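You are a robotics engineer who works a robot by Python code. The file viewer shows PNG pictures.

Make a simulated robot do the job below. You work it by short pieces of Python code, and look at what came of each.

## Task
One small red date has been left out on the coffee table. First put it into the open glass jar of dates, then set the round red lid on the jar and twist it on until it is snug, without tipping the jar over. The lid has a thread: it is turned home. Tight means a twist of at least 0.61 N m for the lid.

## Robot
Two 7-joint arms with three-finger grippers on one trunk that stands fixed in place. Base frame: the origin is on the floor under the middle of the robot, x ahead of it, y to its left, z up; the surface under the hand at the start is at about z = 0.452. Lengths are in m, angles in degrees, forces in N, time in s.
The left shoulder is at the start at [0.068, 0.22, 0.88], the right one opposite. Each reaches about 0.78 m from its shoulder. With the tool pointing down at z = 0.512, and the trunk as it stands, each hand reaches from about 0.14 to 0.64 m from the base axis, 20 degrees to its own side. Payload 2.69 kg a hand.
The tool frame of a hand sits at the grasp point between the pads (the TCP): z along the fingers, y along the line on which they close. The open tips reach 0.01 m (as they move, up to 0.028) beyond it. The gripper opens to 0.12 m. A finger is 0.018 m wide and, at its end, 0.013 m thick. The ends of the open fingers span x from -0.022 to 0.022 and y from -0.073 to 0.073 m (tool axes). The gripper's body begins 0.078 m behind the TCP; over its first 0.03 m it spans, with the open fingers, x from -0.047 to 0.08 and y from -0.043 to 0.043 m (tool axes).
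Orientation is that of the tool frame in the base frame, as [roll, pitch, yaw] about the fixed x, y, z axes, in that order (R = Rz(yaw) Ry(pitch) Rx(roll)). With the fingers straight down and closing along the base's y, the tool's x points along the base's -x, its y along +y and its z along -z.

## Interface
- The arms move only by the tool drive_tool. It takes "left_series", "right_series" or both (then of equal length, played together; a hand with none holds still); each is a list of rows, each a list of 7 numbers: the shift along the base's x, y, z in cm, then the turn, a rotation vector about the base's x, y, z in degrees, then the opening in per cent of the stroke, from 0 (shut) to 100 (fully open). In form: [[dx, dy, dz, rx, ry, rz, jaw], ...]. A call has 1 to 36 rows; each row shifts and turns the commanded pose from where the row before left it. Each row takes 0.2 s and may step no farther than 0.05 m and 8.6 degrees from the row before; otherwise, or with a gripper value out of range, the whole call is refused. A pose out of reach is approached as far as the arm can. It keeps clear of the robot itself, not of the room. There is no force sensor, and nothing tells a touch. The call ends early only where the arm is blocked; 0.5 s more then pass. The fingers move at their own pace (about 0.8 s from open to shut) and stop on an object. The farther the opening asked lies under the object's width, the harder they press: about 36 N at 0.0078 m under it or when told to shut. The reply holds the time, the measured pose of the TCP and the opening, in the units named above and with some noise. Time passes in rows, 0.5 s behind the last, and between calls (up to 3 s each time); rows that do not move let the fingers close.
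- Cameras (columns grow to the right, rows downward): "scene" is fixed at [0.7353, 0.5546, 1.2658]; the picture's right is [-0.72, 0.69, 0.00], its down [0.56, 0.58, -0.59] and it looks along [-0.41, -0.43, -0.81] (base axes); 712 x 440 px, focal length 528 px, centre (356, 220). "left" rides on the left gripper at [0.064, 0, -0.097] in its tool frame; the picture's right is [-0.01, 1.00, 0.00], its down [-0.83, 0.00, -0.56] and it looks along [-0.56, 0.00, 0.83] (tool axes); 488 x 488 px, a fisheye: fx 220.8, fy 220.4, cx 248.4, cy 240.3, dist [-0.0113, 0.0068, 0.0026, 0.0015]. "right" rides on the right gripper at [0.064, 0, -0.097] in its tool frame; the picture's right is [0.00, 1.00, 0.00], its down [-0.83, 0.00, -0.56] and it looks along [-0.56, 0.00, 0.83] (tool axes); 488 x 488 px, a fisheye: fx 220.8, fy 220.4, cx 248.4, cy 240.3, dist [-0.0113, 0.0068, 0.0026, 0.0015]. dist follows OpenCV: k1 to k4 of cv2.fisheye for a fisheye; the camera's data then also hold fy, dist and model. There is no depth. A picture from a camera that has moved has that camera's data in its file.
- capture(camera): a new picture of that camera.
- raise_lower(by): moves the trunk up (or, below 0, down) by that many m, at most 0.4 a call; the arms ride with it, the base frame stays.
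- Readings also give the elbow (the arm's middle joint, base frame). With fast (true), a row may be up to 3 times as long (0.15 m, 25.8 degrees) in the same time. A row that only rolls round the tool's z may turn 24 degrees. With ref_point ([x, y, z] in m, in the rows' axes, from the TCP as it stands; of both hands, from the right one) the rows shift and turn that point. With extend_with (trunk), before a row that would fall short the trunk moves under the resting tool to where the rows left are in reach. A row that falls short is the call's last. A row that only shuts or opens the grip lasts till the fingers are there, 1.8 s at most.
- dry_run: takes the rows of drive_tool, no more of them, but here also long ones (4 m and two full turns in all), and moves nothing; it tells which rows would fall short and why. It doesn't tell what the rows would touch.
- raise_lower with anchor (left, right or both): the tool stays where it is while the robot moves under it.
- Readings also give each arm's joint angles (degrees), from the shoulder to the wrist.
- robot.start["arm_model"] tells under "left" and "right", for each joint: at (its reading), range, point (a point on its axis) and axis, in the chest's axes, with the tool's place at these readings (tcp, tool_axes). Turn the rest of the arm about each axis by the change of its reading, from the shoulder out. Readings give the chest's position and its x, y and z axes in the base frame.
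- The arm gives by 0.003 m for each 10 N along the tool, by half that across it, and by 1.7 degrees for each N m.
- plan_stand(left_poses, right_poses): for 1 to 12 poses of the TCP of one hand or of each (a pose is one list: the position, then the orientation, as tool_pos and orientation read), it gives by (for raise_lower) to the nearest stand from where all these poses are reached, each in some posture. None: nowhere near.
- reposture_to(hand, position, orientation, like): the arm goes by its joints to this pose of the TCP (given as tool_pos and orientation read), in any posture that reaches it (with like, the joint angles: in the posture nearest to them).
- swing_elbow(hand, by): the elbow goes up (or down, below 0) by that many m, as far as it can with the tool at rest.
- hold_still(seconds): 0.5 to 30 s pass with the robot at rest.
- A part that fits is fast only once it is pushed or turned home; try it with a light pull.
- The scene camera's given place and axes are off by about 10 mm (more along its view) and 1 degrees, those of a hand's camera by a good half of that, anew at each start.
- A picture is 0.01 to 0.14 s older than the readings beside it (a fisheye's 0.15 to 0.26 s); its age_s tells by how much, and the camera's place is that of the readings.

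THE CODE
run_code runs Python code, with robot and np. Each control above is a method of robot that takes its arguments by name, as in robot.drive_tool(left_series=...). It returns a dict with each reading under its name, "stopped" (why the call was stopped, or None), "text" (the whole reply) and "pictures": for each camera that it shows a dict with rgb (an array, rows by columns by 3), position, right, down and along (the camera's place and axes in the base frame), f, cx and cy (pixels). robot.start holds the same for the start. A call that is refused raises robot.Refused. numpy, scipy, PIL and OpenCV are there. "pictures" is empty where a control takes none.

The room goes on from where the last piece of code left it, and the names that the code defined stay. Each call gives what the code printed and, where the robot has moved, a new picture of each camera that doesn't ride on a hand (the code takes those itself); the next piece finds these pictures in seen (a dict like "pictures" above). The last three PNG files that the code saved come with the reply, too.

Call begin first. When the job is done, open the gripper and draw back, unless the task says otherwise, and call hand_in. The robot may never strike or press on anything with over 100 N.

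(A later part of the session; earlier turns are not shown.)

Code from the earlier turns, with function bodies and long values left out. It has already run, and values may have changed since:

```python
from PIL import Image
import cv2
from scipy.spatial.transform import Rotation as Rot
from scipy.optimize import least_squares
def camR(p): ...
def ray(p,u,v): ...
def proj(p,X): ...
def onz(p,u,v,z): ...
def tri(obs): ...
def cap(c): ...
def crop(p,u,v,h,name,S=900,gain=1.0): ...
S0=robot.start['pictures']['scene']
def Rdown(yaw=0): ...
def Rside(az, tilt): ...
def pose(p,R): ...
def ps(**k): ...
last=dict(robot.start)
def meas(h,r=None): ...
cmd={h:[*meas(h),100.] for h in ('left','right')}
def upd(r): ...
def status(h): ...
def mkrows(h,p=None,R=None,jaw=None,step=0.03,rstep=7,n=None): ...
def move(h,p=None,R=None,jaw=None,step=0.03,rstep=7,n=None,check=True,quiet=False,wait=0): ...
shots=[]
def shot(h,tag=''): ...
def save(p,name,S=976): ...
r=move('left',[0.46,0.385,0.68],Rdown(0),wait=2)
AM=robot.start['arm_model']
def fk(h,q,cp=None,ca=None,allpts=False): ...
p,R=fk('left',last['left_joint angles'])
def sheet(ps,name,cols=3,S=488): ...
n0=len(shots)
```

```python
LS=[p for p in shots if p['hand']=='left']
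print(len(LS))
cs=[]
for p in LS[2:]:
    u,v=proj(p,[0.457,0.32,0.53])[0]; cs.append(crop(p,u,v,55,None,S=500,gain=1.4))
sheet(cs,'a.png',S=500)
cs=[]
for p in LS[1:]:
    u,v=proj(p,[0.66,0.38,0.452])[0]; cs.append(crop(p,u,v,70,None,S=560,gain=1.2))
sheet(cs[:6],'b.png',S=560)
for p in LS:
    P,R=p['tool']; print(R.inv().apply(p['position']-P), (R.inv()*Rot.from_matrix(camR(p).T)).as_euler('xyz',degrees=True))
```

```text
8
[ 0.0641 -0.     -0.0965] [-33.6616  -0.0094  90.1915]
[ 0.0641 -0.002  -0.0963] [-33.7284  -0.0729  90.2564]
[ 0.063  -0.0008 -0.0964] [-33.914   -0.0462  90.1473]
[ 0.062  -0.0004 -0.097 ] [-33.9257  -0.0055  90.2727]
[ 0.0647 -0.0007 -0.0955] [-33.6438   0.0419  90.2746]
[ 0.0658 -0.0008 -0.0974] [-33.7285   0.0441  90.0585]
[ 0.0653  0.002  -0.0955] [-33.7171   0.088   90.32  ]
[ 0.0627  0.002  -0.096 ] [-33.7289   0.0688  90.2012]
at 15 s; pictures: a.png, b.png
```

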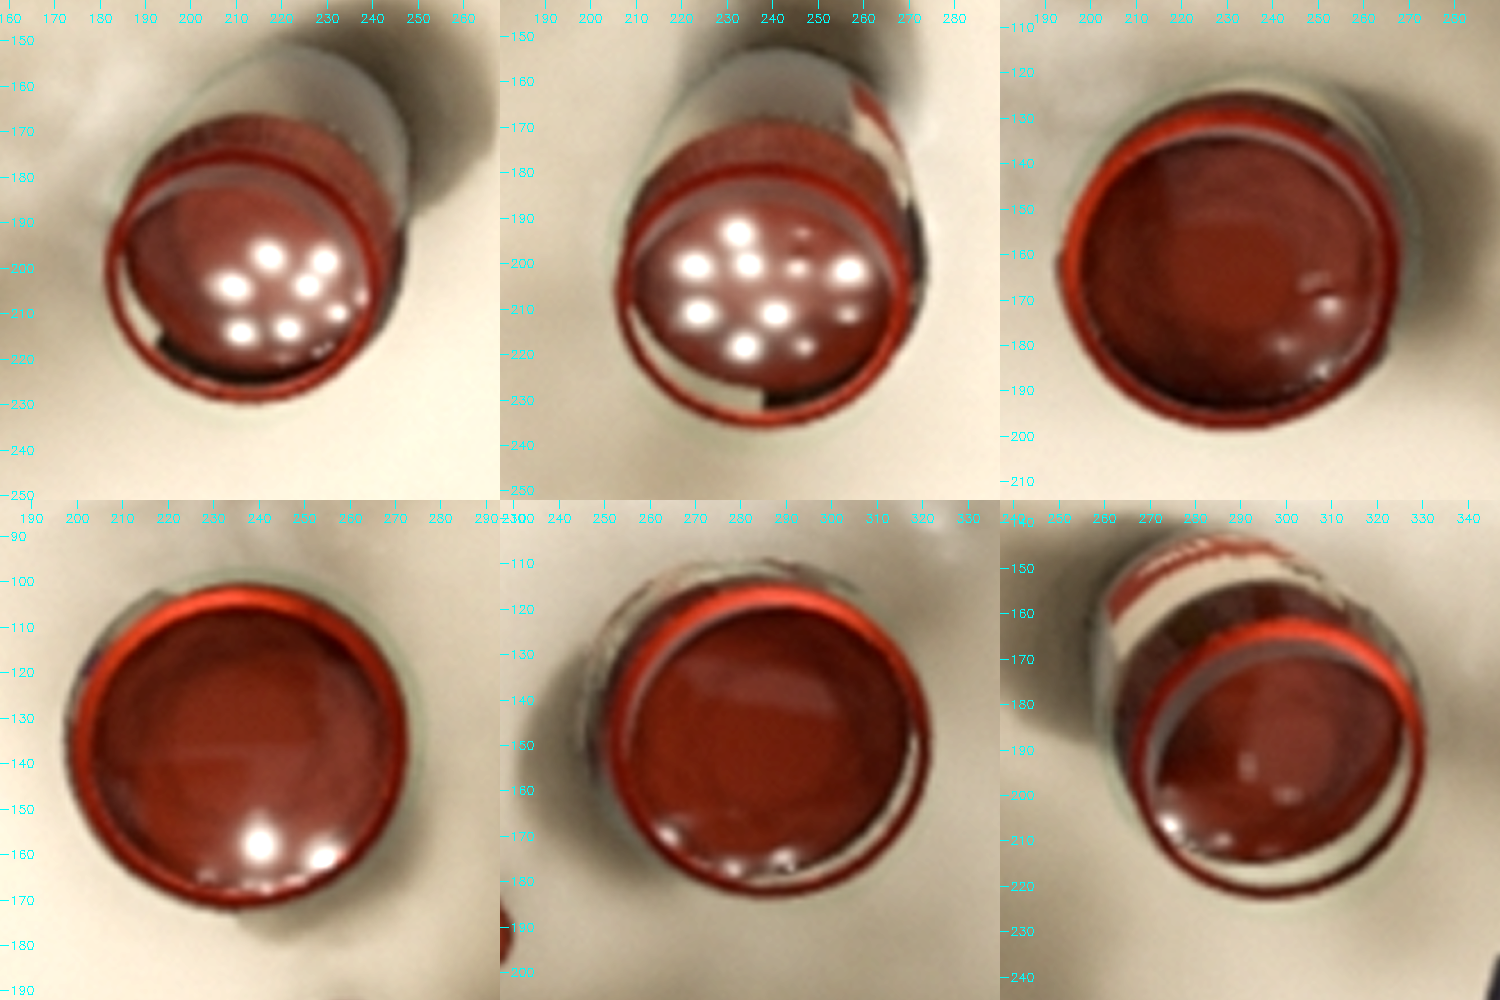

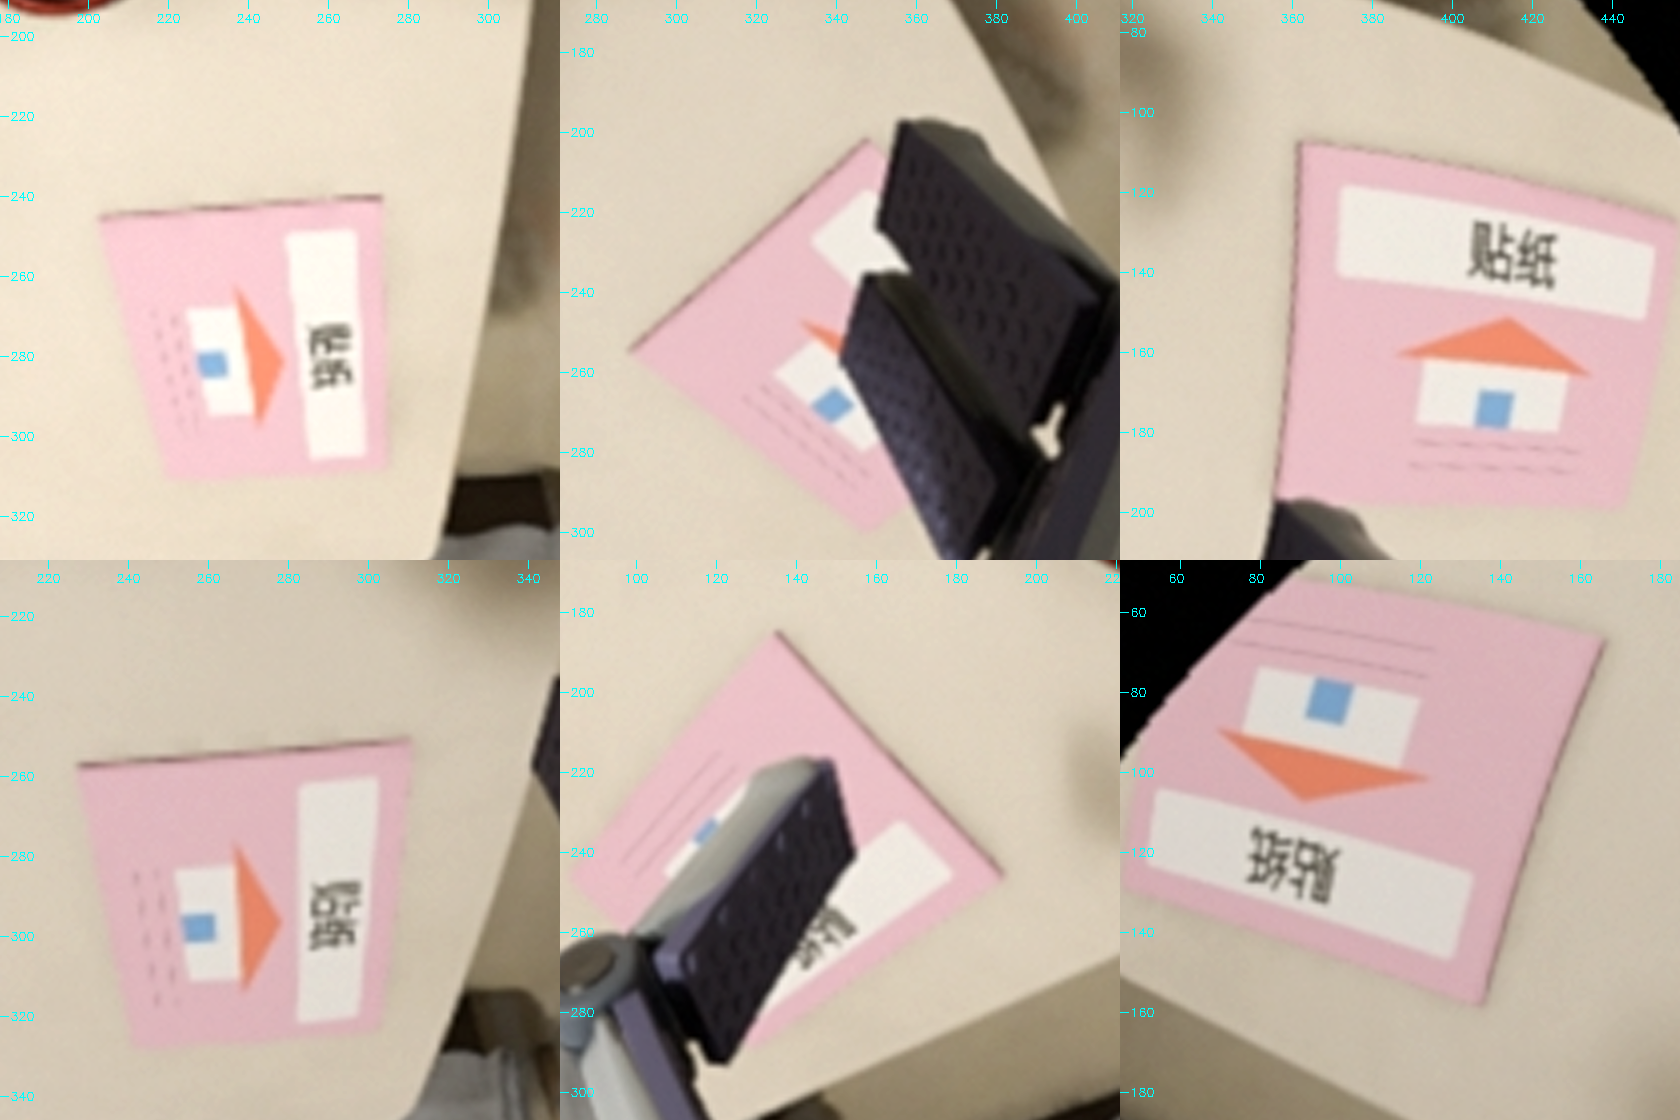

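```python
def blob(p,uv,kind='red',h=22):
    im=p['rgb'].astype(float); u,v=int(round(uv[0])),int(round(uv[1]))
    if kind=='red': f=(im[...,0]-im[...,1])/(im[...,0]+im[...,1]+10); m=f>0.24
    else: f=im[...,2]-im[...,0]; m=f>15
    n,lab,st,ce=cv2.connectedComponentsWithStats(m.astype(np.uint8))
    best=None
    for i in range(1,n):
        d=np.hypot(*(ce[i]-uv))
        if d<h and st[i,4]>6 and (best is None or d<best[0]): best=(d,ce[i],st[i,4])
    return None if best is None else best[1]
obs=[]
for i,p in enumerate(LS):
    for nm,X,kind in [('date',[0.487,0.42,0.462],'red'),('lid',[0.5,0.02,0.46],'red'),('blue',[0.66,0.35,0.453],'blue')]:
        if nm=='blue' and i in(0,5,7): continue
        c=blob(p,proj(p,X)[0],kind)
        print(i,nm,c)
        if c is not None: obs.append((i,nm,c))
obs+=[(1,'A',(203,245)),(1,'B',(273.5,240.3)),(2,'A',(288.3,254.5)),(2,'B',(347.7,201.5)),(3,'B',(361.3,107.2)),(4,'A',(227.5,257.3)),(4,'B',(311,250.8)),(5,'A',(135.2,184.7)),(5,'B',(191.8,246)),(6,'A',(166.2,66.3)),(6,'B',(135.7,158.5))]
def corr(p,x,dx=None):
    q=dict(p); C=camR(p).T
    q['position']=p['position']+C@x[:3]; Cn=C@Rot.from_rotvec(x[3:6]).as_matrix()
    if dx is not None:
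        q['position']=q['position']+dx[:3]; Cn=Rot.from_rotvec(dx[3:]).as_matrix()@Cn
    q['right'],q['down'],q['along']=Cn.T; return q
def BA(views,obs,sig=None):
    names=sorted(set(o[1] for o in obs)); X0=[tri([(views[i],*c) for i,n,c in obs if n==nm])[0] for nm in names]
    nv=len(views)
    def res(x):
        X=x[6+6*nv:].reshape(-1,3); dx=x[6:6+6*nv].reshape(-1,6)
        V=[corr(v,x[:6],dx[i]) for i,v in enumerate(views)]
        r=[(proj(V[i],X[names.index(n)])[0]-np.array(c))/(0.7 if n=='lid' else 0.4) for i,n,c in obs]
        return np.r_[np.ravel(r),x[:3]/0.004,x[3:6]/0.008,(dx[:,:3]/0.001).ravel(),(dx[:,3:]/0.002).ravel()]
    s=least_squares(res,np.r_[np.zeros(6+6*nv),np.ravel(X0)],x_scale=0.001,loss='soft_l1')
    x=s.x; cov=np.linalg.inv(s.jac.T@s.jac); sd=np.sqrt(np.diag(cov))
    print('cam',x[:3]*1000,np.degrees(x[3:6]),'sd',sd[:3]*1000,np.degrees(sd[3:6]))
    print('rms',np.sqrt(np.mean(s.fun[:2*len(obs)]**2)))
    X=dict(zip(names,x[6+6*nv:].reshape(-1,3)))
    for k,n in enumerate(names): print(n,X[n],sd[6+6*nv+3*k:][:3])
    return x[:6],x[6:6+6*nv].reshape(-1,6),X
cL,dxL,XL=BA(LS,obs)
print(dxL*1000)
```

```text
0 date [259.1613 183.871 ]
0 lid [121.2266 194.1727]
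1 date [266.1263 173.2273]
1 lid [ 68.0139 194.4632]
1 blue [231.38 282.1 ]
2 date [287.4238 146.298 ]
2 lid [143.9131 294.4432]
2 blue None
3 date [265.2392 109.17  ]
3 lid [262.4858 321.7669]
3 blue None
4 date [311.6451 172.8611]
4 lid [ 61.6885 196.4276]
4 blue [258.0317 297.6667]
5 date [257.1043 201.223 ]
5 lid None
6 date [219.3024 188.3333]
6 lid None
6 blue None
7 date [209.5429 154.4939]
7 lid [455.176  151.8253]
cam [-1.2373 -1.2009 -0.8494] [ 0.1655 -0.1897 -0.0322] sd [1.0731 2.6335 3.5641] [0.2046 0.2585 0.3808]
rms 0.5506304823828508
A [0.6222 0.2953 0.4495] [0.0033 0.0017 0.0071]
B [0.6108 0.4233 0.4509] [0.0026 0.0018 0.0066]
blue [0.7114 0.3436 0.4534] [0.0083 0.0021 0.0095]
date [0.4871 0.407  0.4568] [0.0007 0.001  0.0061]
lid [0.4974 0.0188 0.4535] [0.0029 0.005  0.0061]
[[ 0.0681 -0.0843  0.018  -0.1365 -0.1535 -0.1699]
 [-0.3529  0.2605  0.0064 -0.092   0.7284 -0.1723]
 [ 0.4227 -0.1403 -0.1008 -0.397  -0.3709  3.5071]
 [-0.1388  0.8725 -0.1027  1.205   0.0685  1.1406]
 [ 0.3119 -0.2422  1.4321  0.1047 -1.1088 -6.3496]
 [-0.0464 -0.6744 -0.2858 -0.8048  0.4168 -0.5392]
 [-0.0077  0.6652 -0.1973  0.7457 -0.1108  0.6491]
 [-0.237  -0.4982 -0.1761 -0.4885  0.2227 -0.6967]]
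at 15 s; pictures: none, as the robot has not moved
```

```python
for i,uv in [(2,(339,268)),(3,(410.5,174)),(6,(97,82.5))]:
    c=blob(LS[i],np.array(uv,float),'blue'); print(c); obs.append((i,'blue',c))
def BA(views,obs,zp={},c0=np.zeros(6)):
    names=sorted(set(o[1] for o in obs)); X0=[tri([(views[i],*c) for i,n,c in obs if n==nm])[0] for nm in names]
    nv=len(views)
    def res(x):
        X=x[6+6*nv:].reshape(-1,3); dx=x[6:6+6*nv].reshape(-1,6)
        V=[corr(v,x[:6],dx[i]) for i,v in enumerate(views)]
        r=[(proj(V[i],X[names.index(n)])[0]-np.array(c))/(0.7 if n=='lid' else 0.3) for i,n,c in obs]
        z=[(X[names.index(n)][2]-v[0])/v[1] for n,v in zp.items()]
        return np.r_[np.ravel(r),z,x[:3]/0.004,x[3:6]/0.008,(dx[:,:3]/0.001).ravel(),(dx[:,3:]/0.002).ravel()]
    s=least_squares(res,np.r_[np.zeros(6+6*nv),np.ravel(X0)],x_scale=0.001)
    x=s.x; cov=np.linalg.inv(s.jac.T@s.jac); sd=np.sqrt(np.diag(cov))
    print('cam',x[:3]*1000,np.degrees(x[3:6]),'sd',sd[:3]*1000,np.degrees(sd[3:6]))
    print('rms',np.sqrt(np.mean(s.fun[:2*len(obs)]**2)))
    X=dict(zip(names,x[6+6*nv:].reshape(-1,3)))
    for k,n in enumerate(names): print(n,X[n],sd[6+6*nv+3*k:][:3])
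    return x[:6],x[6:6+6*nv].reshape(-1,6),X
cL,dxL,XL=BA(LS,obs)
cL,dxL,XL=BA(LS,obs,{'A':(0.4535,0.002)})
LV=[corr(v,cL,dxL[i]) for i,v in enumerate(LS)]
# rim centre-line points picked from the zoomed sheet
def fromsheet(k,pts):
    p=LS[2+k]; u,v=np.round(proj(p,[0.457,0.32,0.53])[0])
    return [(2+k,(u-55+(x-k%3*500)*110/500,v-55+(y-k//3*500)*110/500)) for x,y in pts]
rim=fromsheet(0,[(113,275),(245,398),(240,157),(377,280)])+fromsheet(1,[(623,295),(765,421),(765,168),(902,295)])+fromsheet(2,[(1070,265),(1230,422),(1230,120),(1390,265)])+fromsheet(3,[(83,745),(242,595),(400,745),(242,903)])+fromsheet(4,[(620,745),(775,597),(925,745),(772,892)])+fromsheet(5,[(1142,760),(1285,630),(1420,760),(1270,893)])
def circ(c,r,n=360,R=None):
    a=np.linspace(0,2*np.pi,n); P=np.c_[r*np.cos(a),r*np.sin(a),0*a]
    if R is not None: P=R.apply(P)
    return P+np.array(c)
def fitcirc(pts,views,x0):
    def res(x):
        return [(np.hypot(*(onz(views[i],*uv,x[2])[:2]-x[:2]))-x[3])*1000 for i,uv in pts]
    s=least_squares(res,x0); print(s.x,np.round(s.fun,1)); return s.x
jr=fitcirc(rim,LV,[0.457,0.32,0.54,0.03])
def over(p,u,v,h,curves,name=None,S=500,gain=1.3):
    o=crop(p,u,v,h,None,S,gain); u=int(round(u));v=int(round(v))
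    for k,c in enumerate(curves):
        q=(proj(p,c)-[u-h,v-h])*S/2/h
        col=[(0,255,0),(0,128,255),(255,255,0),(255,0,255),(0,255,255)][k%5]
        if len(q)<30:
            for a in q: cv2.circle(o,tuple(int(t) for t in a),3,col,-1)
        else:
            for a in q[::4]: cv2.circle(o,tuple(int(t) for t in a),1,col,-1)
    if name: Image.fromarray(o).save(name)
    return o
sheet([over(p,*proj(p,[jr[0],jr[1],0.52])[0],55,[circ(jr[:3],jr[3]),circ([jr[0],jr[1],0.452],0.035)]) for p in LV[2:]],'a.png',S=500)
```

```text
[339.4032 268.0806]
[410.4458 173.9759]
[97.2456 82.386 ]
cam [-1.1396 -1.2169 -0.9021] [ 0.1639 -0.2013 -0.0706] sd [0.8505 2.4142 3.3899] [0.14   0.2355 0.3563]
rms 0.6309813977463153
A [0.6222 0.2954 0.4496] [0.0025 0.0014 0.0059]
B [0.6106 0.4234 0.4509] [0.0021 0.0016 0.0056]
blue [0.7096 0.3437 0.4552] [0.0037 0.0018 0.0058]
date [0.487  0.407  0.4567] [0.0006 0.0008 0.0054]
lid [0.4974 0.0192 0.454 ] [0.0026 0.0043 0.0055]
cam [-1.1228 -0.0626 -2.1085] [ 0.1572 -0.2125 -0.0587] sd [0.8469 1.5933 2.8071] [0.1396 0.2349 0.3559]
rms 0.6348892561492491
A [0.6211 0.2957 0.4531] [0.0019 0.0013 0.0019]
B [0.6098 0.423  0.4542] [0.0017 0.0014 0.0024]
blue [0.7082 0.3437 0.4585] [0.003  0.0018 0.0026]
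date [0.487  0.4067 0.4598] [0.0006 0.0007 0.0024]
lid [0.4972 0.0202 0.4566] [0.0026 0.004  0.0036]
[0.4581 0.3155 0.5408 0.0289] [-0.3 -0.6  0.4  0.9  0.1 -0.   0.1 -0.3  1.3  0.3 -0.7 -1.2  0.3  0.8
 -0.2  0.2  0.1 -0.8 -0.2  0.6 -0.  -0.5 -0.3 -0.2]
at 15 s; pictures: a.png
```

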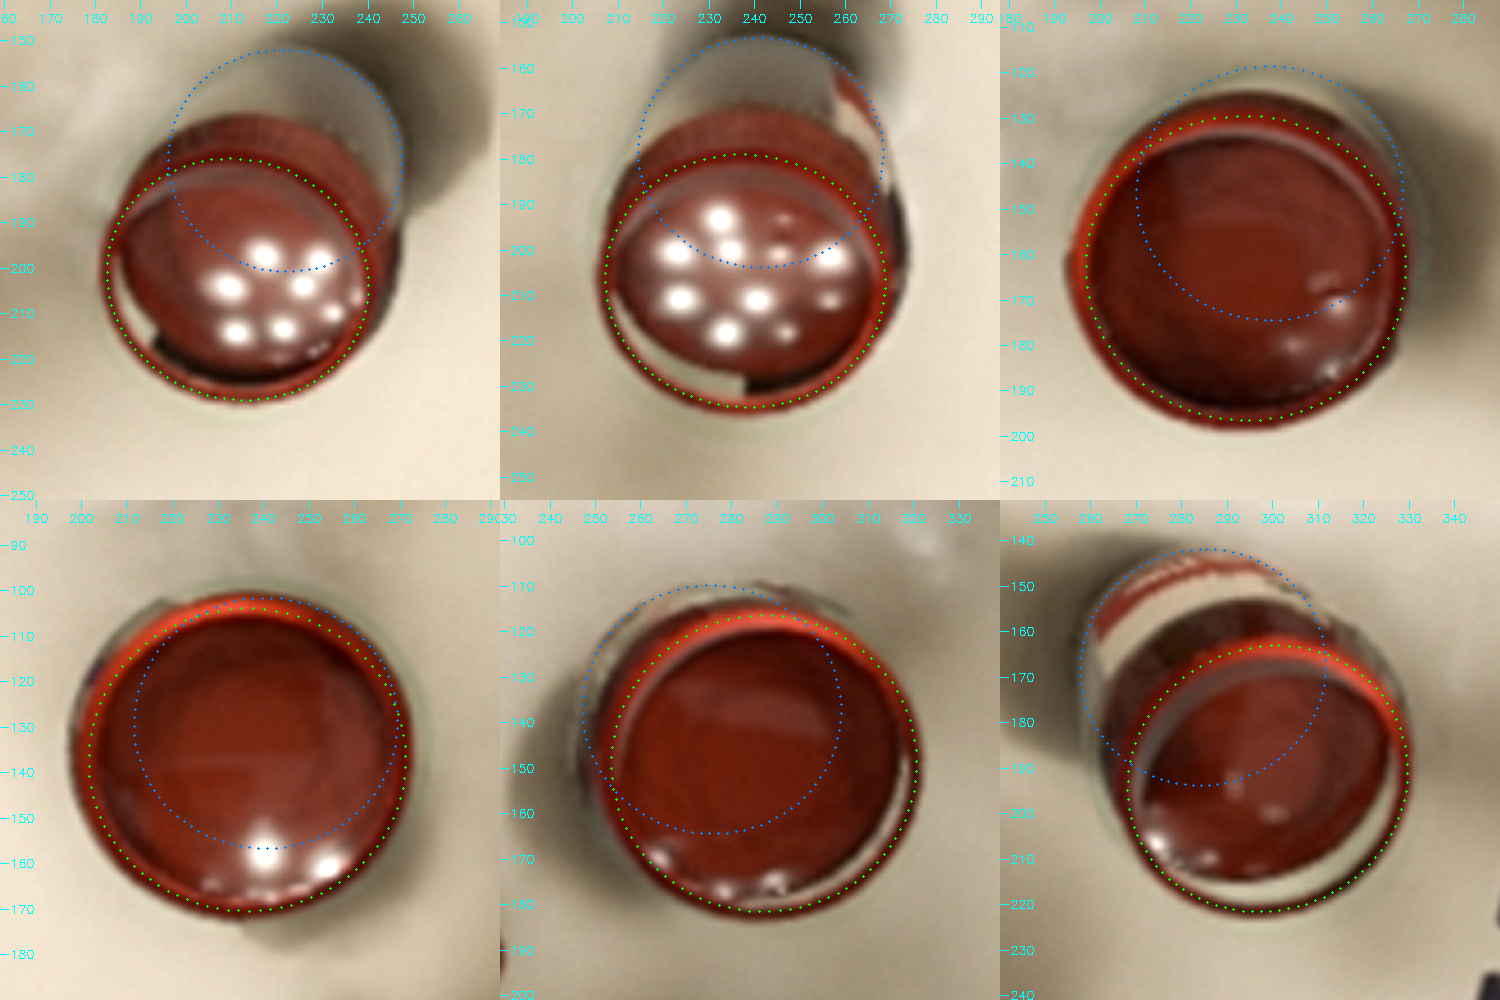

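```python
def contour(p,uv,h=30,thr=0.22,up=4):
    im=p['rgb'].astype(np.float32); u,v=int(round(uv[0])),int(round(uv[1]))
    M=np.array([[1/up,0,u-h],[0,1/up,v-h]],float)
    o=cv2.warpAffine(im,M,(2*h*up,2*h*up),flags=cv2.INTER_CUBIC|cv2.WARP_INVERSE_MAP)
    f=(o[...,0]-o[...,1])/(o[...,0]+o[...,1]+10)
    cs,_=cv2.findContours((f>thr).astype(np.uint8),cv2.RETR_EXTERNAL,cv2.CHAIN_APPROX_NONE)
    cs=[c for c in cs if cv2.pointPolygonTest(c,(h*up,h*up),False)>=0]
    return cs[0][:,0,:]/up+[u-h,v-h]
for p in LV[1:]:
    c=contour(p,proj(p,XL['date'])[0])
    P=np.array([onz(p,*a,0.461) for a in c])
    (cx,cy),(a,b),ang=cv2.fitEllipse((P[:,:2]*1000).astype(np.float32)); print('date',round(cx,1),round(cy,1),round(a,1),round(b,1),round(ang,1), p['position'])
R0c=shots[1]
c=contour(R0c,(222.5,184));P=np.array([onz(R0c,*a,0.461) for a in c]);print(cv2.fitEllipse((P[:,:2]*1000).astype(np.float32)))
crop(S0,254,245,30,'a.png',gain=1.5)
```

```text
date 486.7 406.0 19.6 30.2 73.8 [0.3951 0.3823 0.7787]
date 487.1 407.0 20.6 30.8 71.9 [0.4237 0.4051 0.7376]
date 487.2 406.7 20.7 30.4 73.0 [0.4699 0.4037 0.7273]
date 486.8 406.2 21.9 31.5 76.4 [0.4151 0.3298 0.7182]
date 486.5 406.4 21.5 31.1 74.9 [0.4375 0.3019 0.7269]
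date 487.1 406.9 21.0 31.2 69.2 [0.5019 0.3042 0.7267]
date 487.0 406.7 20.5 31.4 69.6 [0.5335 0.3549 0.7252]
((502.1848449707031, 11.902037620544434), (59.10678482055664, 61.356258392333984), 65.10310363769531)
at 15 s; pictures: a.png
```

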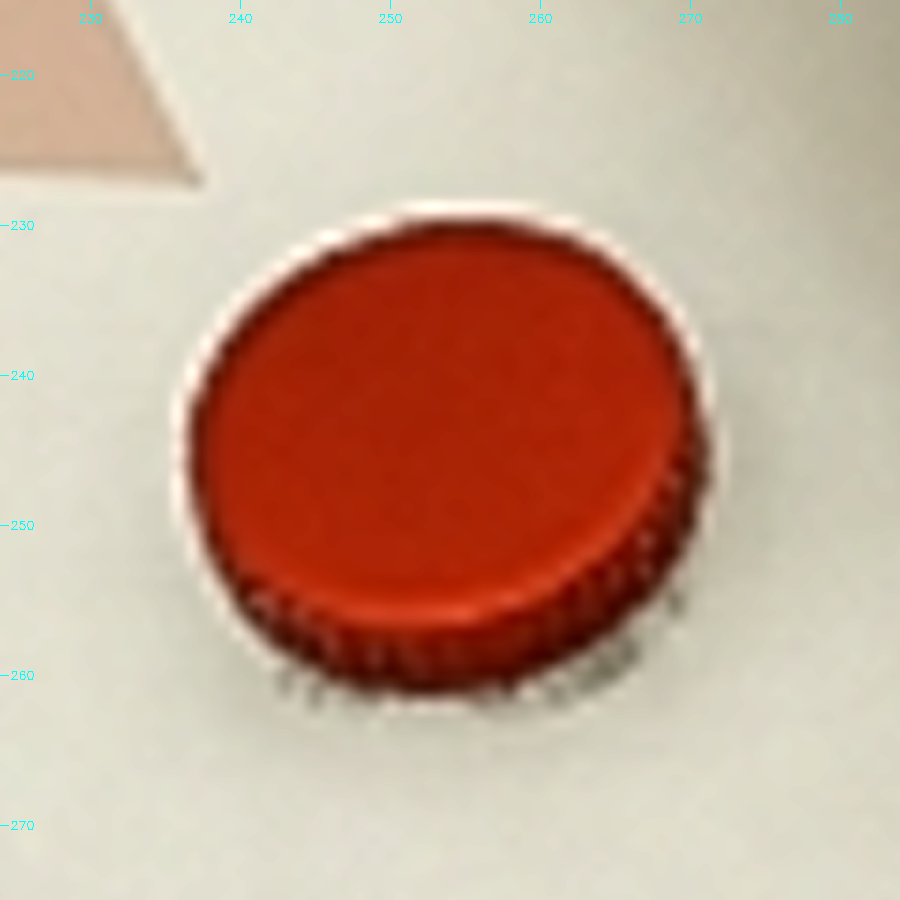

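```python
move('left',[0.47,0.38,0.64],Rdown(60),rstep=8)
move('left',[0.47,0.40,0.64],Rdown(-60),rstep=8)
Rt=Rot.from_euler('z',30,degrees=True)*Rot.from_euler('x',-30,degrees=True)*Rdown(-90)
print(Rt.as_matrix())
move('left',[0.41,0.40,0.62],Rt)
move('left',[0.412,0.395,0.545],Rt,wait=3)
p=shot('left','side');pc=corr(p,cL)
save(p,'a.png')
u,v=proj(pc,[jr[0],jr[1],0.51])[0]
crop(pc,u,v,70,'b.png',gain=1.3)
over(pc,u,v,70,[circ(jr[:3],jr[3]),circ([jr[0],jr[1],0.452],0.035),circ([jr[0],jr[1],0.553],0.027)],'c.png',S=900);
```

```text
left pos [0.4679 0.3804 0.6393] ori [-179.9, 0.0, -120.3] w 0.12 err mm [-2.1  0.4 -0.7] deg [-0.05 -0.09 -0.3 ] q [161.7, 2.6, -29.3, 91.5, 31.6, -43.9, 15.0]
left pos [0.4707 0.4005 0.6399] ori [-180.0, 0.1, 119.8] w 0.12 err mm [ 0.7  0.5 -0.1] deg [-0.09 -0.05 -0.2 ] q [167.3, 24.0, -10.0, 88.3, -12.8, -41.8, -75.1]
[[-0.433  0.866  0.25 ]
 [ 0.75   0.5   -0.433]
 [-0.5    0.    -0.866]]
left pos [0.409  0.4008 0.6187] ori [179.9, 30.1, 120.0] w 0.12 err mm [-1.   0.8 -1.3] deg [-0.04 -0.12  0.05] q [169.8, 32.1, -31.4, 100.2, 46.7, -45.6, -142.5]
left pos [0.4123 0.3944 0.5455] ori [179.8, 30.1, 120.0] w 0.12 err mm [ 0.3 -0.6  0.5] deg [-0.  -0.2  0.1] q [156.7, 38.5, -21.4, 94.8, 50.0, -39.1, -147.9]
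at 25 s; pictures: scene, a.png, b.png, c.png
```

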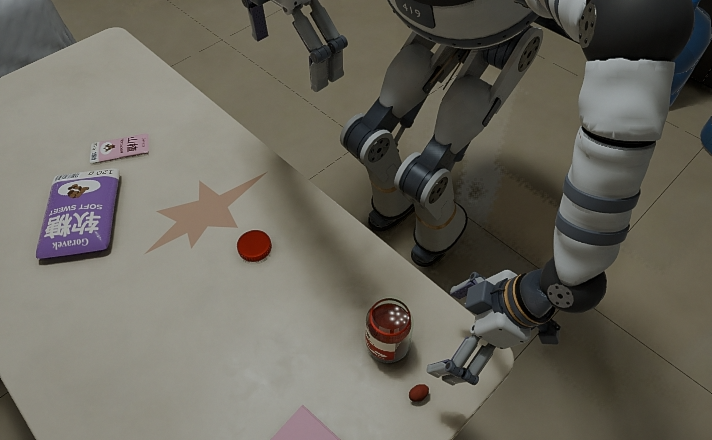

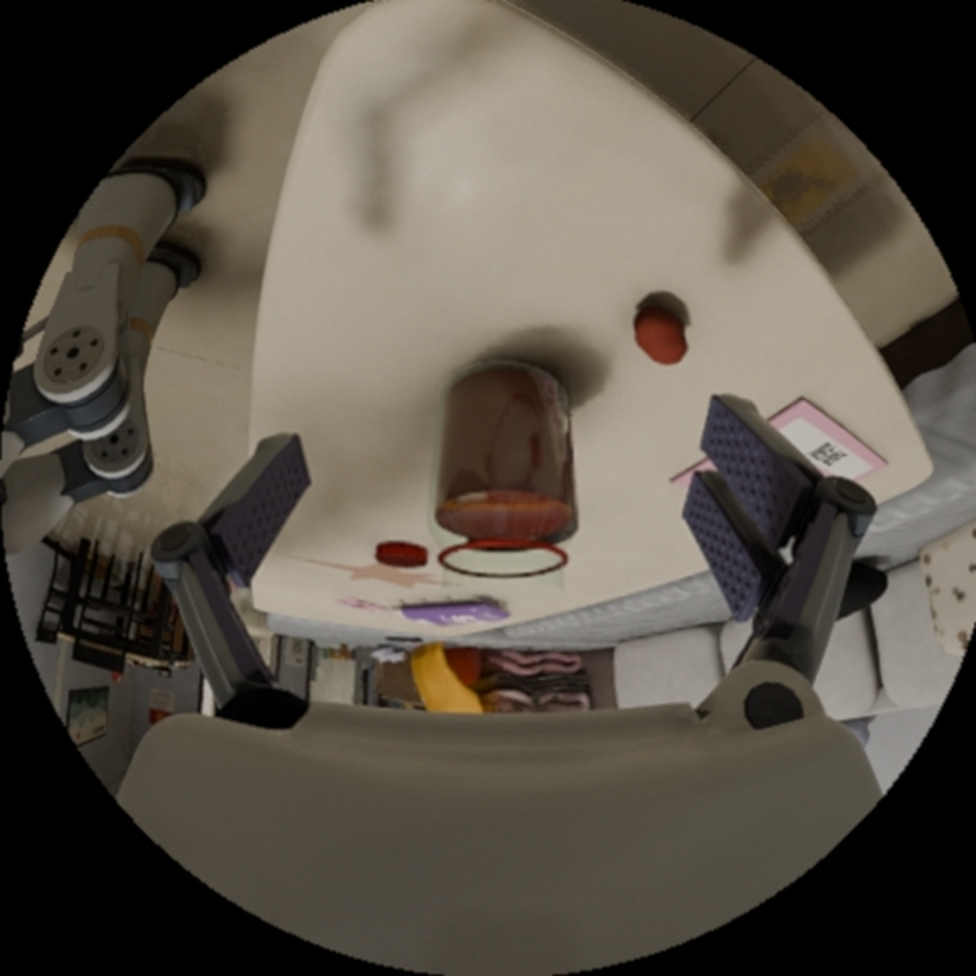

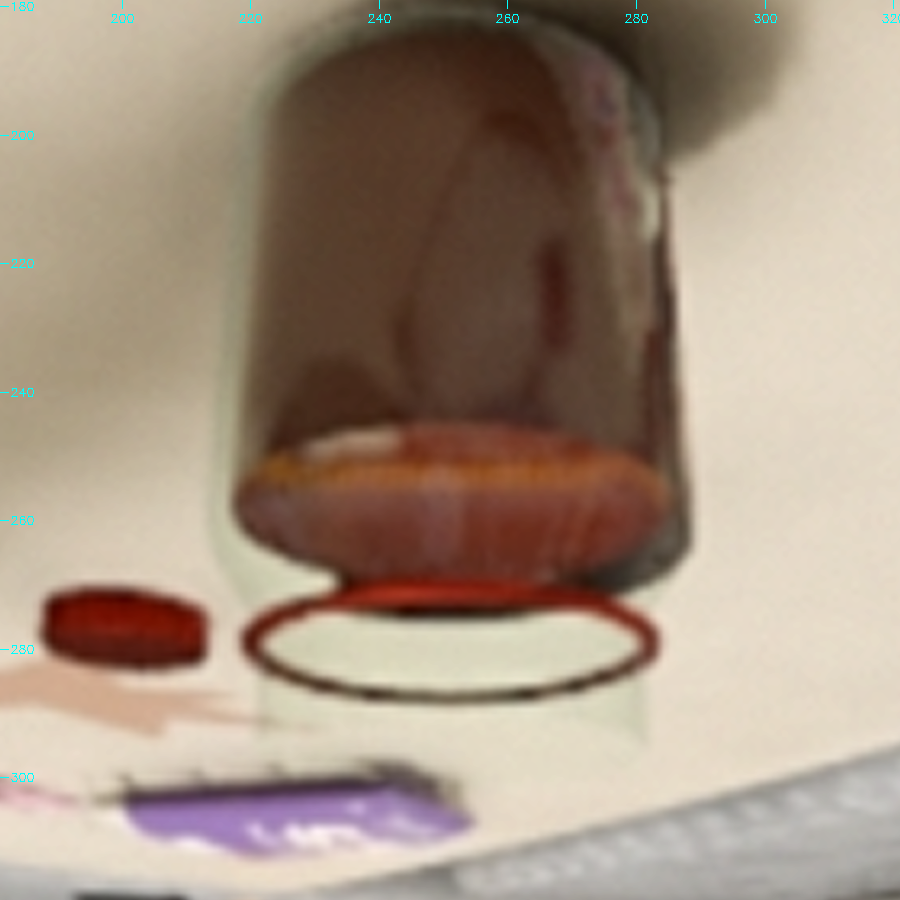

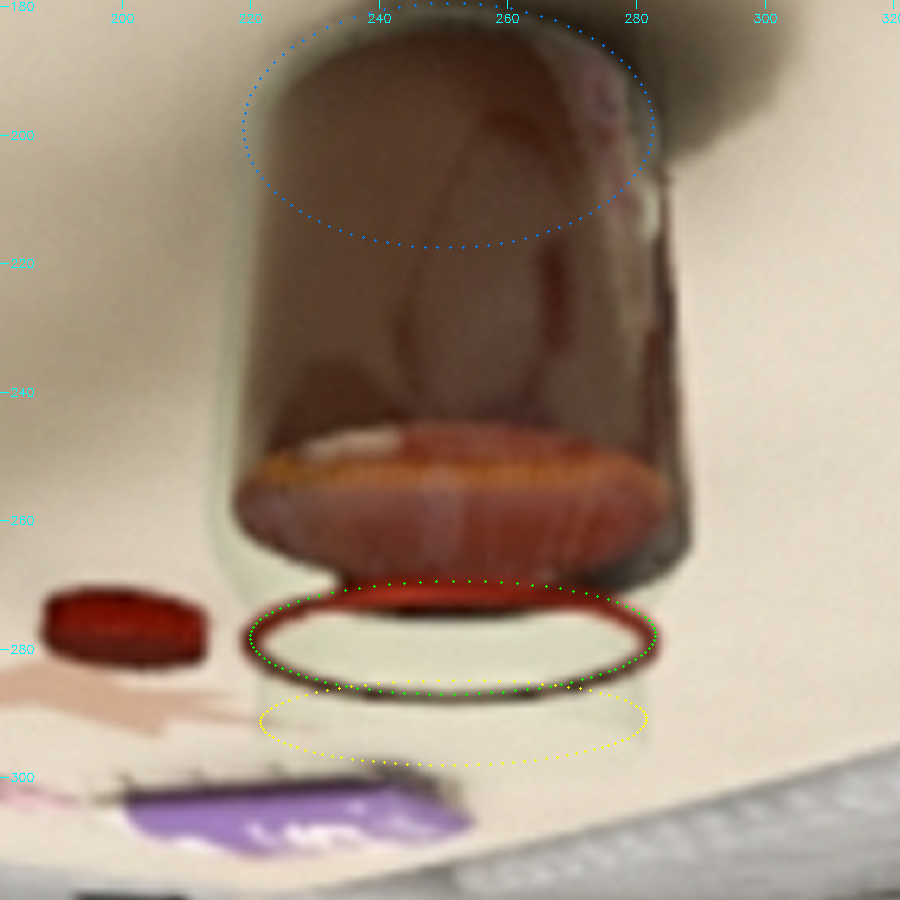

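```python
ims=[shot('left','side2')['rgb'].astype(float) for _ in range(6)]
avg=np.mean(ims,0); pa=dict(pc)
g=avg[...,1]-avg[...,0]
print(g[292,250],g[292,290])
pa['rgb']=np.repeat(np.clip((g-g[292,290])*18+100,0,255)[...,None],3,2).astype(np.uint8)
o=over(pa,251,280,45,[circ([jr[0],jr[1],0.557],0.027),circ([jr[0],jr[1],0.521],0.031)],'a.png',S=900,gain=1)
del shots[-6:]
```

```text
-6.0 -9.666666666666686
at 25 s; pictures: a.png
```

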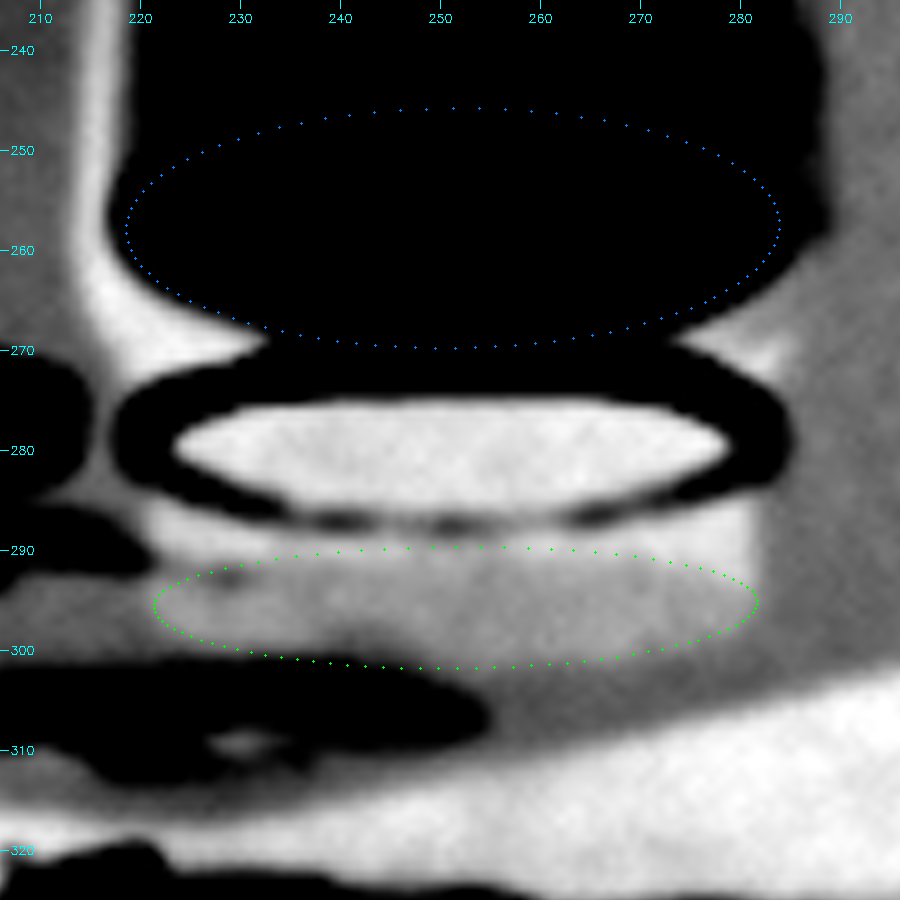

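```python
LS.append(p if p.get('tag')=='side' else shots[-1]); print(LS[-1]['tag'],len(LS))
i=8
for nm,uv in [('date',(330,168)),('lid',(200,277))]:
    c=blob(LS[i],np.array(uv,float));print(c);obs.append((i,nm,c))
crop(LS[i],380,225,60,'a.png')
obs+=[(8,'A',(335.5,240.3)),(8,'B',(401.5,199.6))]
cL,dxL,XL=BA(LS,obs)
cL,dxL,XL=BA(LS,obs,{'A':(0.4535,0.002)})
LV=[corr(v,cL,dxL[i]) for i,v in enumerate(LS)]
jr=fitcirc(rim,LV,jr)
move('left',[0.43,0.42,0.62],Rt)
move('left',[0.487,0.4067,0.60],Rdown(-17),jaw=40,wait=3)
p=shot('left','date');save(p,'b.png')
```

```text
side 9
[329.738  166.7989]
[200.2591 276.7247]
cam [-0.8901 -0.165  -1.9848] [ 0.1975 -0.0582 -0.5677] sd [0.8186 1.5869 2.4892] [0.1355 0.222  0.2858]
rms 0.6654997438934614
A [0.6231 0.2968 0.4506] [0.0017 0.0011 0.0025]
B [0.6098 0.4247 0.4525] [0.0014 0.0013 0.0024]
blue [0.7096 0.3459 0.4567] [0.0027 0.0015 0.0028]
date [0.4864 0.4069 0.4591] [0.0006 0.0007 0.0022]
lid [0.5005 0.019  0.4555] [0.0022 0.0034 0.0031]
cam [-0.8202  0.5272 -2.7111] [ 0.1945 -0.0854 -0.5281] sd [0.814  1.3822 2.3505] [0.1355 0.22   0.2824]
rms 0.6690475322146322
A [0.6226 0.2969 0.4524] [0.0016 0.0011 0.0016]
B [0.6096 0.4245 0.4541] [0.0014 0.0013 0.0016]
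blue [0.709  0.3457 0.4583] [0.0027 0.0015 0.0022]
date [0.4864 0.4068 0.4605] [0.0006 0.0007 0.0016]
lid [0.5001 0.0195 0.457 ] [0.0021 0.0034 0.0026]
[0.4583 0.3154 0.5418 0.0289] [-0.6 -0.6  0.4  1.2  0.   0.1  0.1 -0.1  1.   0.2 -0.7 -0.9 -0.   0.9
  0.1  0.1 -0.1 -0.7 -0.1  0.5 -0.4 -0.5  0.1 -0.1]
left pos [0.4297 0.4197 0.6217] ori [179.8, 30.0, 120.1] w 0.12 err mm [-0.3 -0.3  1.7] deg [ 0.09 -0.15  0.2 ] q [165.6, 32.1, -31.0, 91.8, 46.1, -50.7, -139.1]
left pos [0.4871 0.4048 0.5995] ori [180.0, -0.1, 162.8] w 0.0477 err mm [ 0.1 -1.9 -0.5] deg [ 0.03  0.1  -0.2 ] q [147.0, -0.9, -41.0, 81.5, 51.1, -51.4, -73.1]
at 28 s; pictures: scene, a.png, b.png
```

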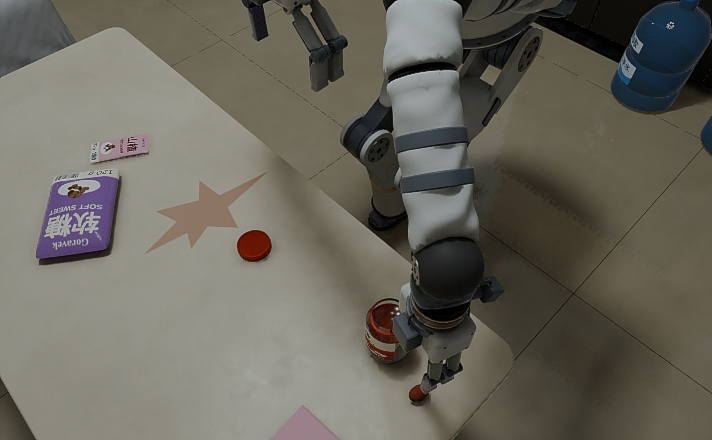

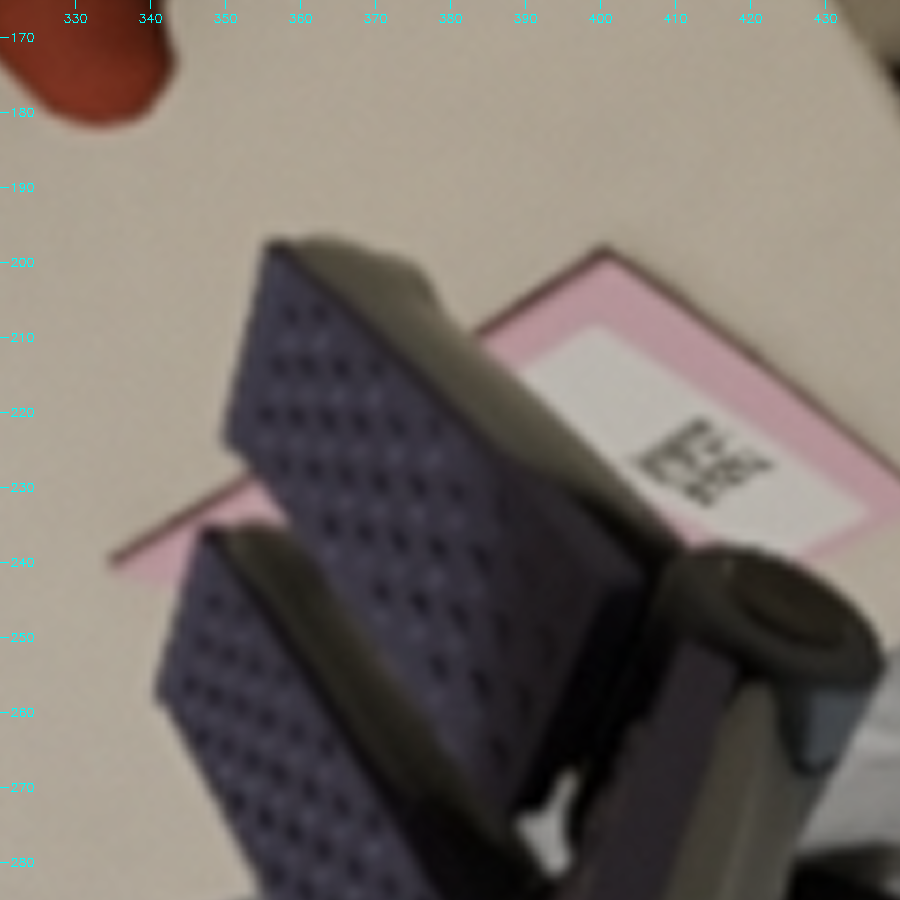

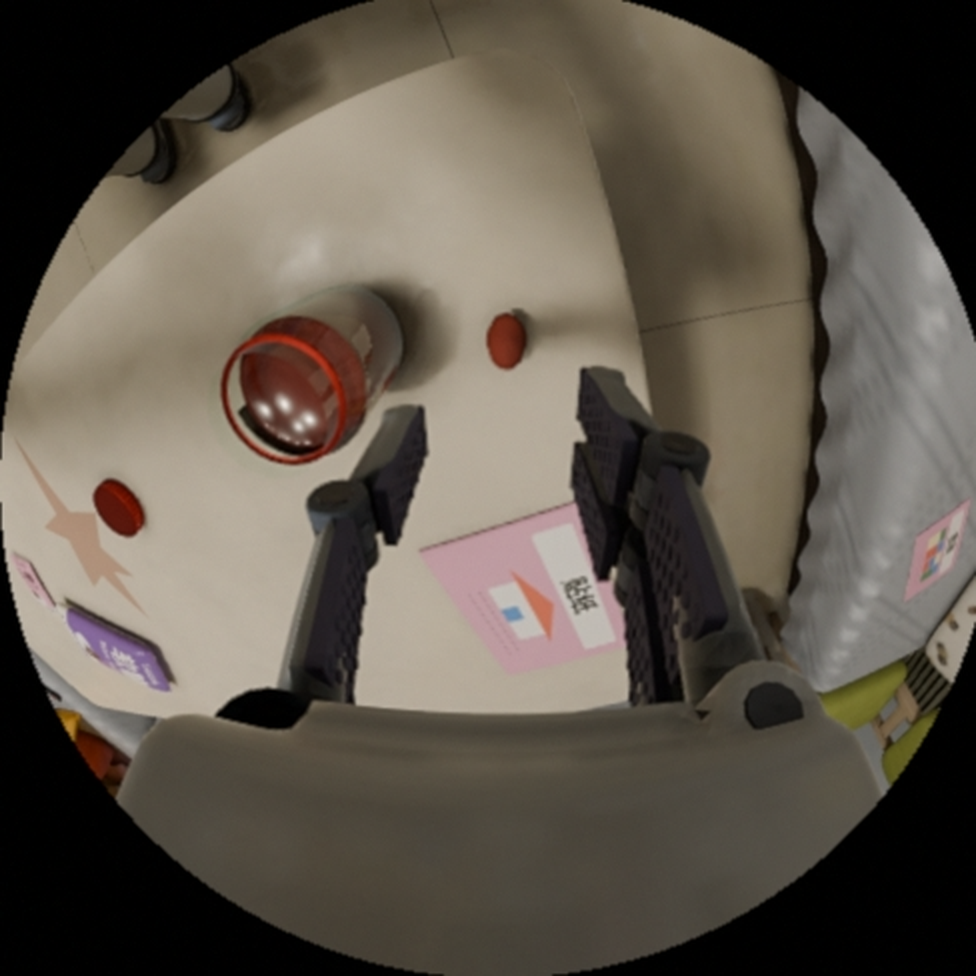

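```python
def toolcam(h,c):
    V=[p for p in shots if p['hand']==h]
    P=np.mean([p['tool'][1].inv().apply(p['position']-p['tool'][0]) for p in V],0)
    R=Rot.concatenate([p['tool'][1].inv()*Rot.from_matrix(camR(p).T) for p in V]).mean().as_matrix()
    q={k:V[0][k] for k in('f','fy','cx','cy','dist','model')}; q['position']=P; q['right'],q['down'],q['along']=R.T
    return corr(q,c)
TL=toolcam('left',cL); print(TL['position'])
def ony(p,u,v,y):
    o,d=ray(p,u,v); return o+d*(y-o[1])/d[1]
for uv,y in [((356,197.3),.06),((350,223.5),.06),((347,236),.06),((341,258),.06),((149.5,217.5),-.06),((155,241),-.06),((212,203.5),-.0238),((213.5,225),-.0238),((290.5,185),.0238),((288.5,208),.0238)]:
    print(uv,ony(TL,*uv,y))
def onx(p,u,v,x):
    o,d=ray(p,u,v); return o+d*(x-o[0])/d[0]
print(onx(TL,212,203.5,0.009),onx(TL,290.5,185,0.022),onx(TL,149.5,217.5,0.009),onx(TL,356,197.3,0.022))
pc=corr(p,cL);c=blob(p,np.array([253.,170]));print(onz(pc,*c,0.4615))
```

```text
[ 0.065  -0.0011 -0.099 ]
(356, 197.3) [0.0226 0.06   0.0102]
(350, 223.5) [0.0053 0.06   0.0101]
(347, 236) [-0.0035  0.06    0.0097]
(341, 258) [-0.0206  0.06    0.0093]
(149.5, 217.5) [ 0.0093 -0.06    0.0088]
(155, 241) [-0.0072 -0.06    0.0084]
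(212, 203.5) [ 0.0108 -0.0238  0.023 ]
(213.5, 225) [-0.0037 -0.0238  0.022 ]
(290.5, 185) [0.0216 0.0238 0.0275]
(288.5, 208) [0.0061 0.0238 0.0272]
[ 0.009  -0.0246  0.0271] [0.022  0.0236 0.0263] [ 0.009  -0.0603  0.0094] [0.022  0.0608 0.0117]
[0.4871 0.4063 0.4615]
at 28 s; pictures: none, as the robot has not moved
```

```python
D=np.array([0.4867,0.4066,0.4615])
move('left',[D[0],D[1],0.51],jaw=35,step=0.02,wait=1)
p=shot('left','date');pc=corr(p,cL);c=blob(p,proj(pc,D)[0]);print(c,onz(pc,*c,0.4615))
move('left',[D[0],D[1],0.4845],step=0.007,wait=1)
p=shot('left','date');save(p,'b.png');pc=corr(p,cL);c=blob(p,proj(pc,D)[0]);print(c,onz(pc,*c,0.4615))
```

```text
left pos [0.4852 0.4082 0.5085] ori [-179.9, -0.2, 162.8] w 0.0414 err mm [-1.5  1.6 -1.5] deg [-0.04  0.22 -0.2 ] q [135.6, 3.5, -35.9, 74.3, 54.1, -44.2, -73.5]
[252.2692 201.3575] [0.4834 0.4079 0.4615]
left pos [0.4862 0.4056 0.4831] ori [-179.9, -0.1, 162.7] w 0.0414 err mm [-0.5 -1.  -1.4] deg [-0.07  0.13 -0.3 ] q [131.8, 4.5, -34.4, 70.9, 54.4, -42.7, -72.7]
[253.9846 218.0147] [0.4838 0.4064 0.4615]
at 31 s; pictures: scene, b.png
```

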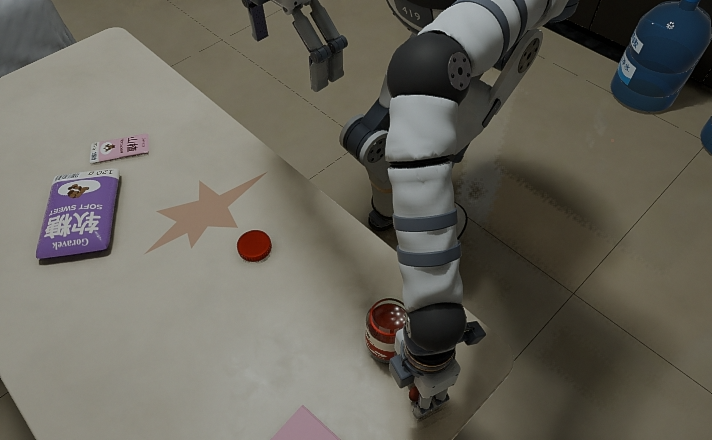

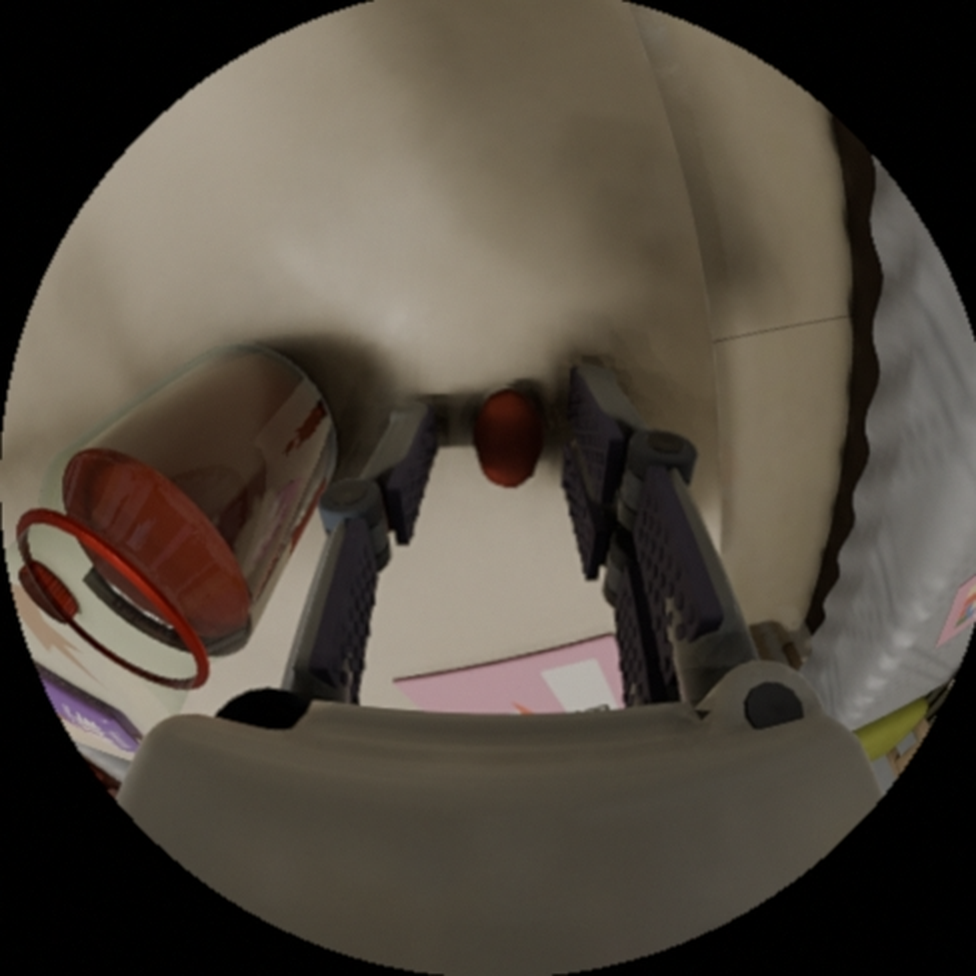

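```python
V=[corr(q,cL) for q in shots[-3:]]
ob=[]
for q in V:
    c=contour(q,proj(q,D)[0],h=40,thr=0.17); (cx,cy),ax,_=cv2.fitEllipse(c.astype(np.float32)); print(cx,cy,ax); ob.append((q,cx,cy))
    print(onz(q,cx,cy,0.4615),onz(q,cx,cy,0.459))
print(tri(ob+[(LV[i],*c) for i,n,c in obs if n=='date']))
crop(V[-1],250,220,60,'a.png',gain=2);
```

```text
252.88999938964844 169.9566650390625 (19.48707389831543, 27.474666595458984)
[0.4871 0.4062 0.4615] [0.4878 0.4061 0.459 ]
252.3350067138672 201.1806182861328 (29.055456161499023, 40.83856964111328)
[0.4833 0.408  0.4615] [0.4843 0.4077 0.459 ]
254.39254760742188 217.55003356933594 (35.96170425415039, 49.06224822998047)
[0.4836 0.4067 0.4615] [0.4848 0.4064 0.459 ]
(array([0.4863, 0.4069, 0.4597]), [0.0015, 0.0022, 0.0017, 0.0003, 0.0005, 0.0007, 0.0004, 0.0003, 0.0002, 0.0007, 0.0001, 0.0007])
at 31 s; pictures: a.png
```

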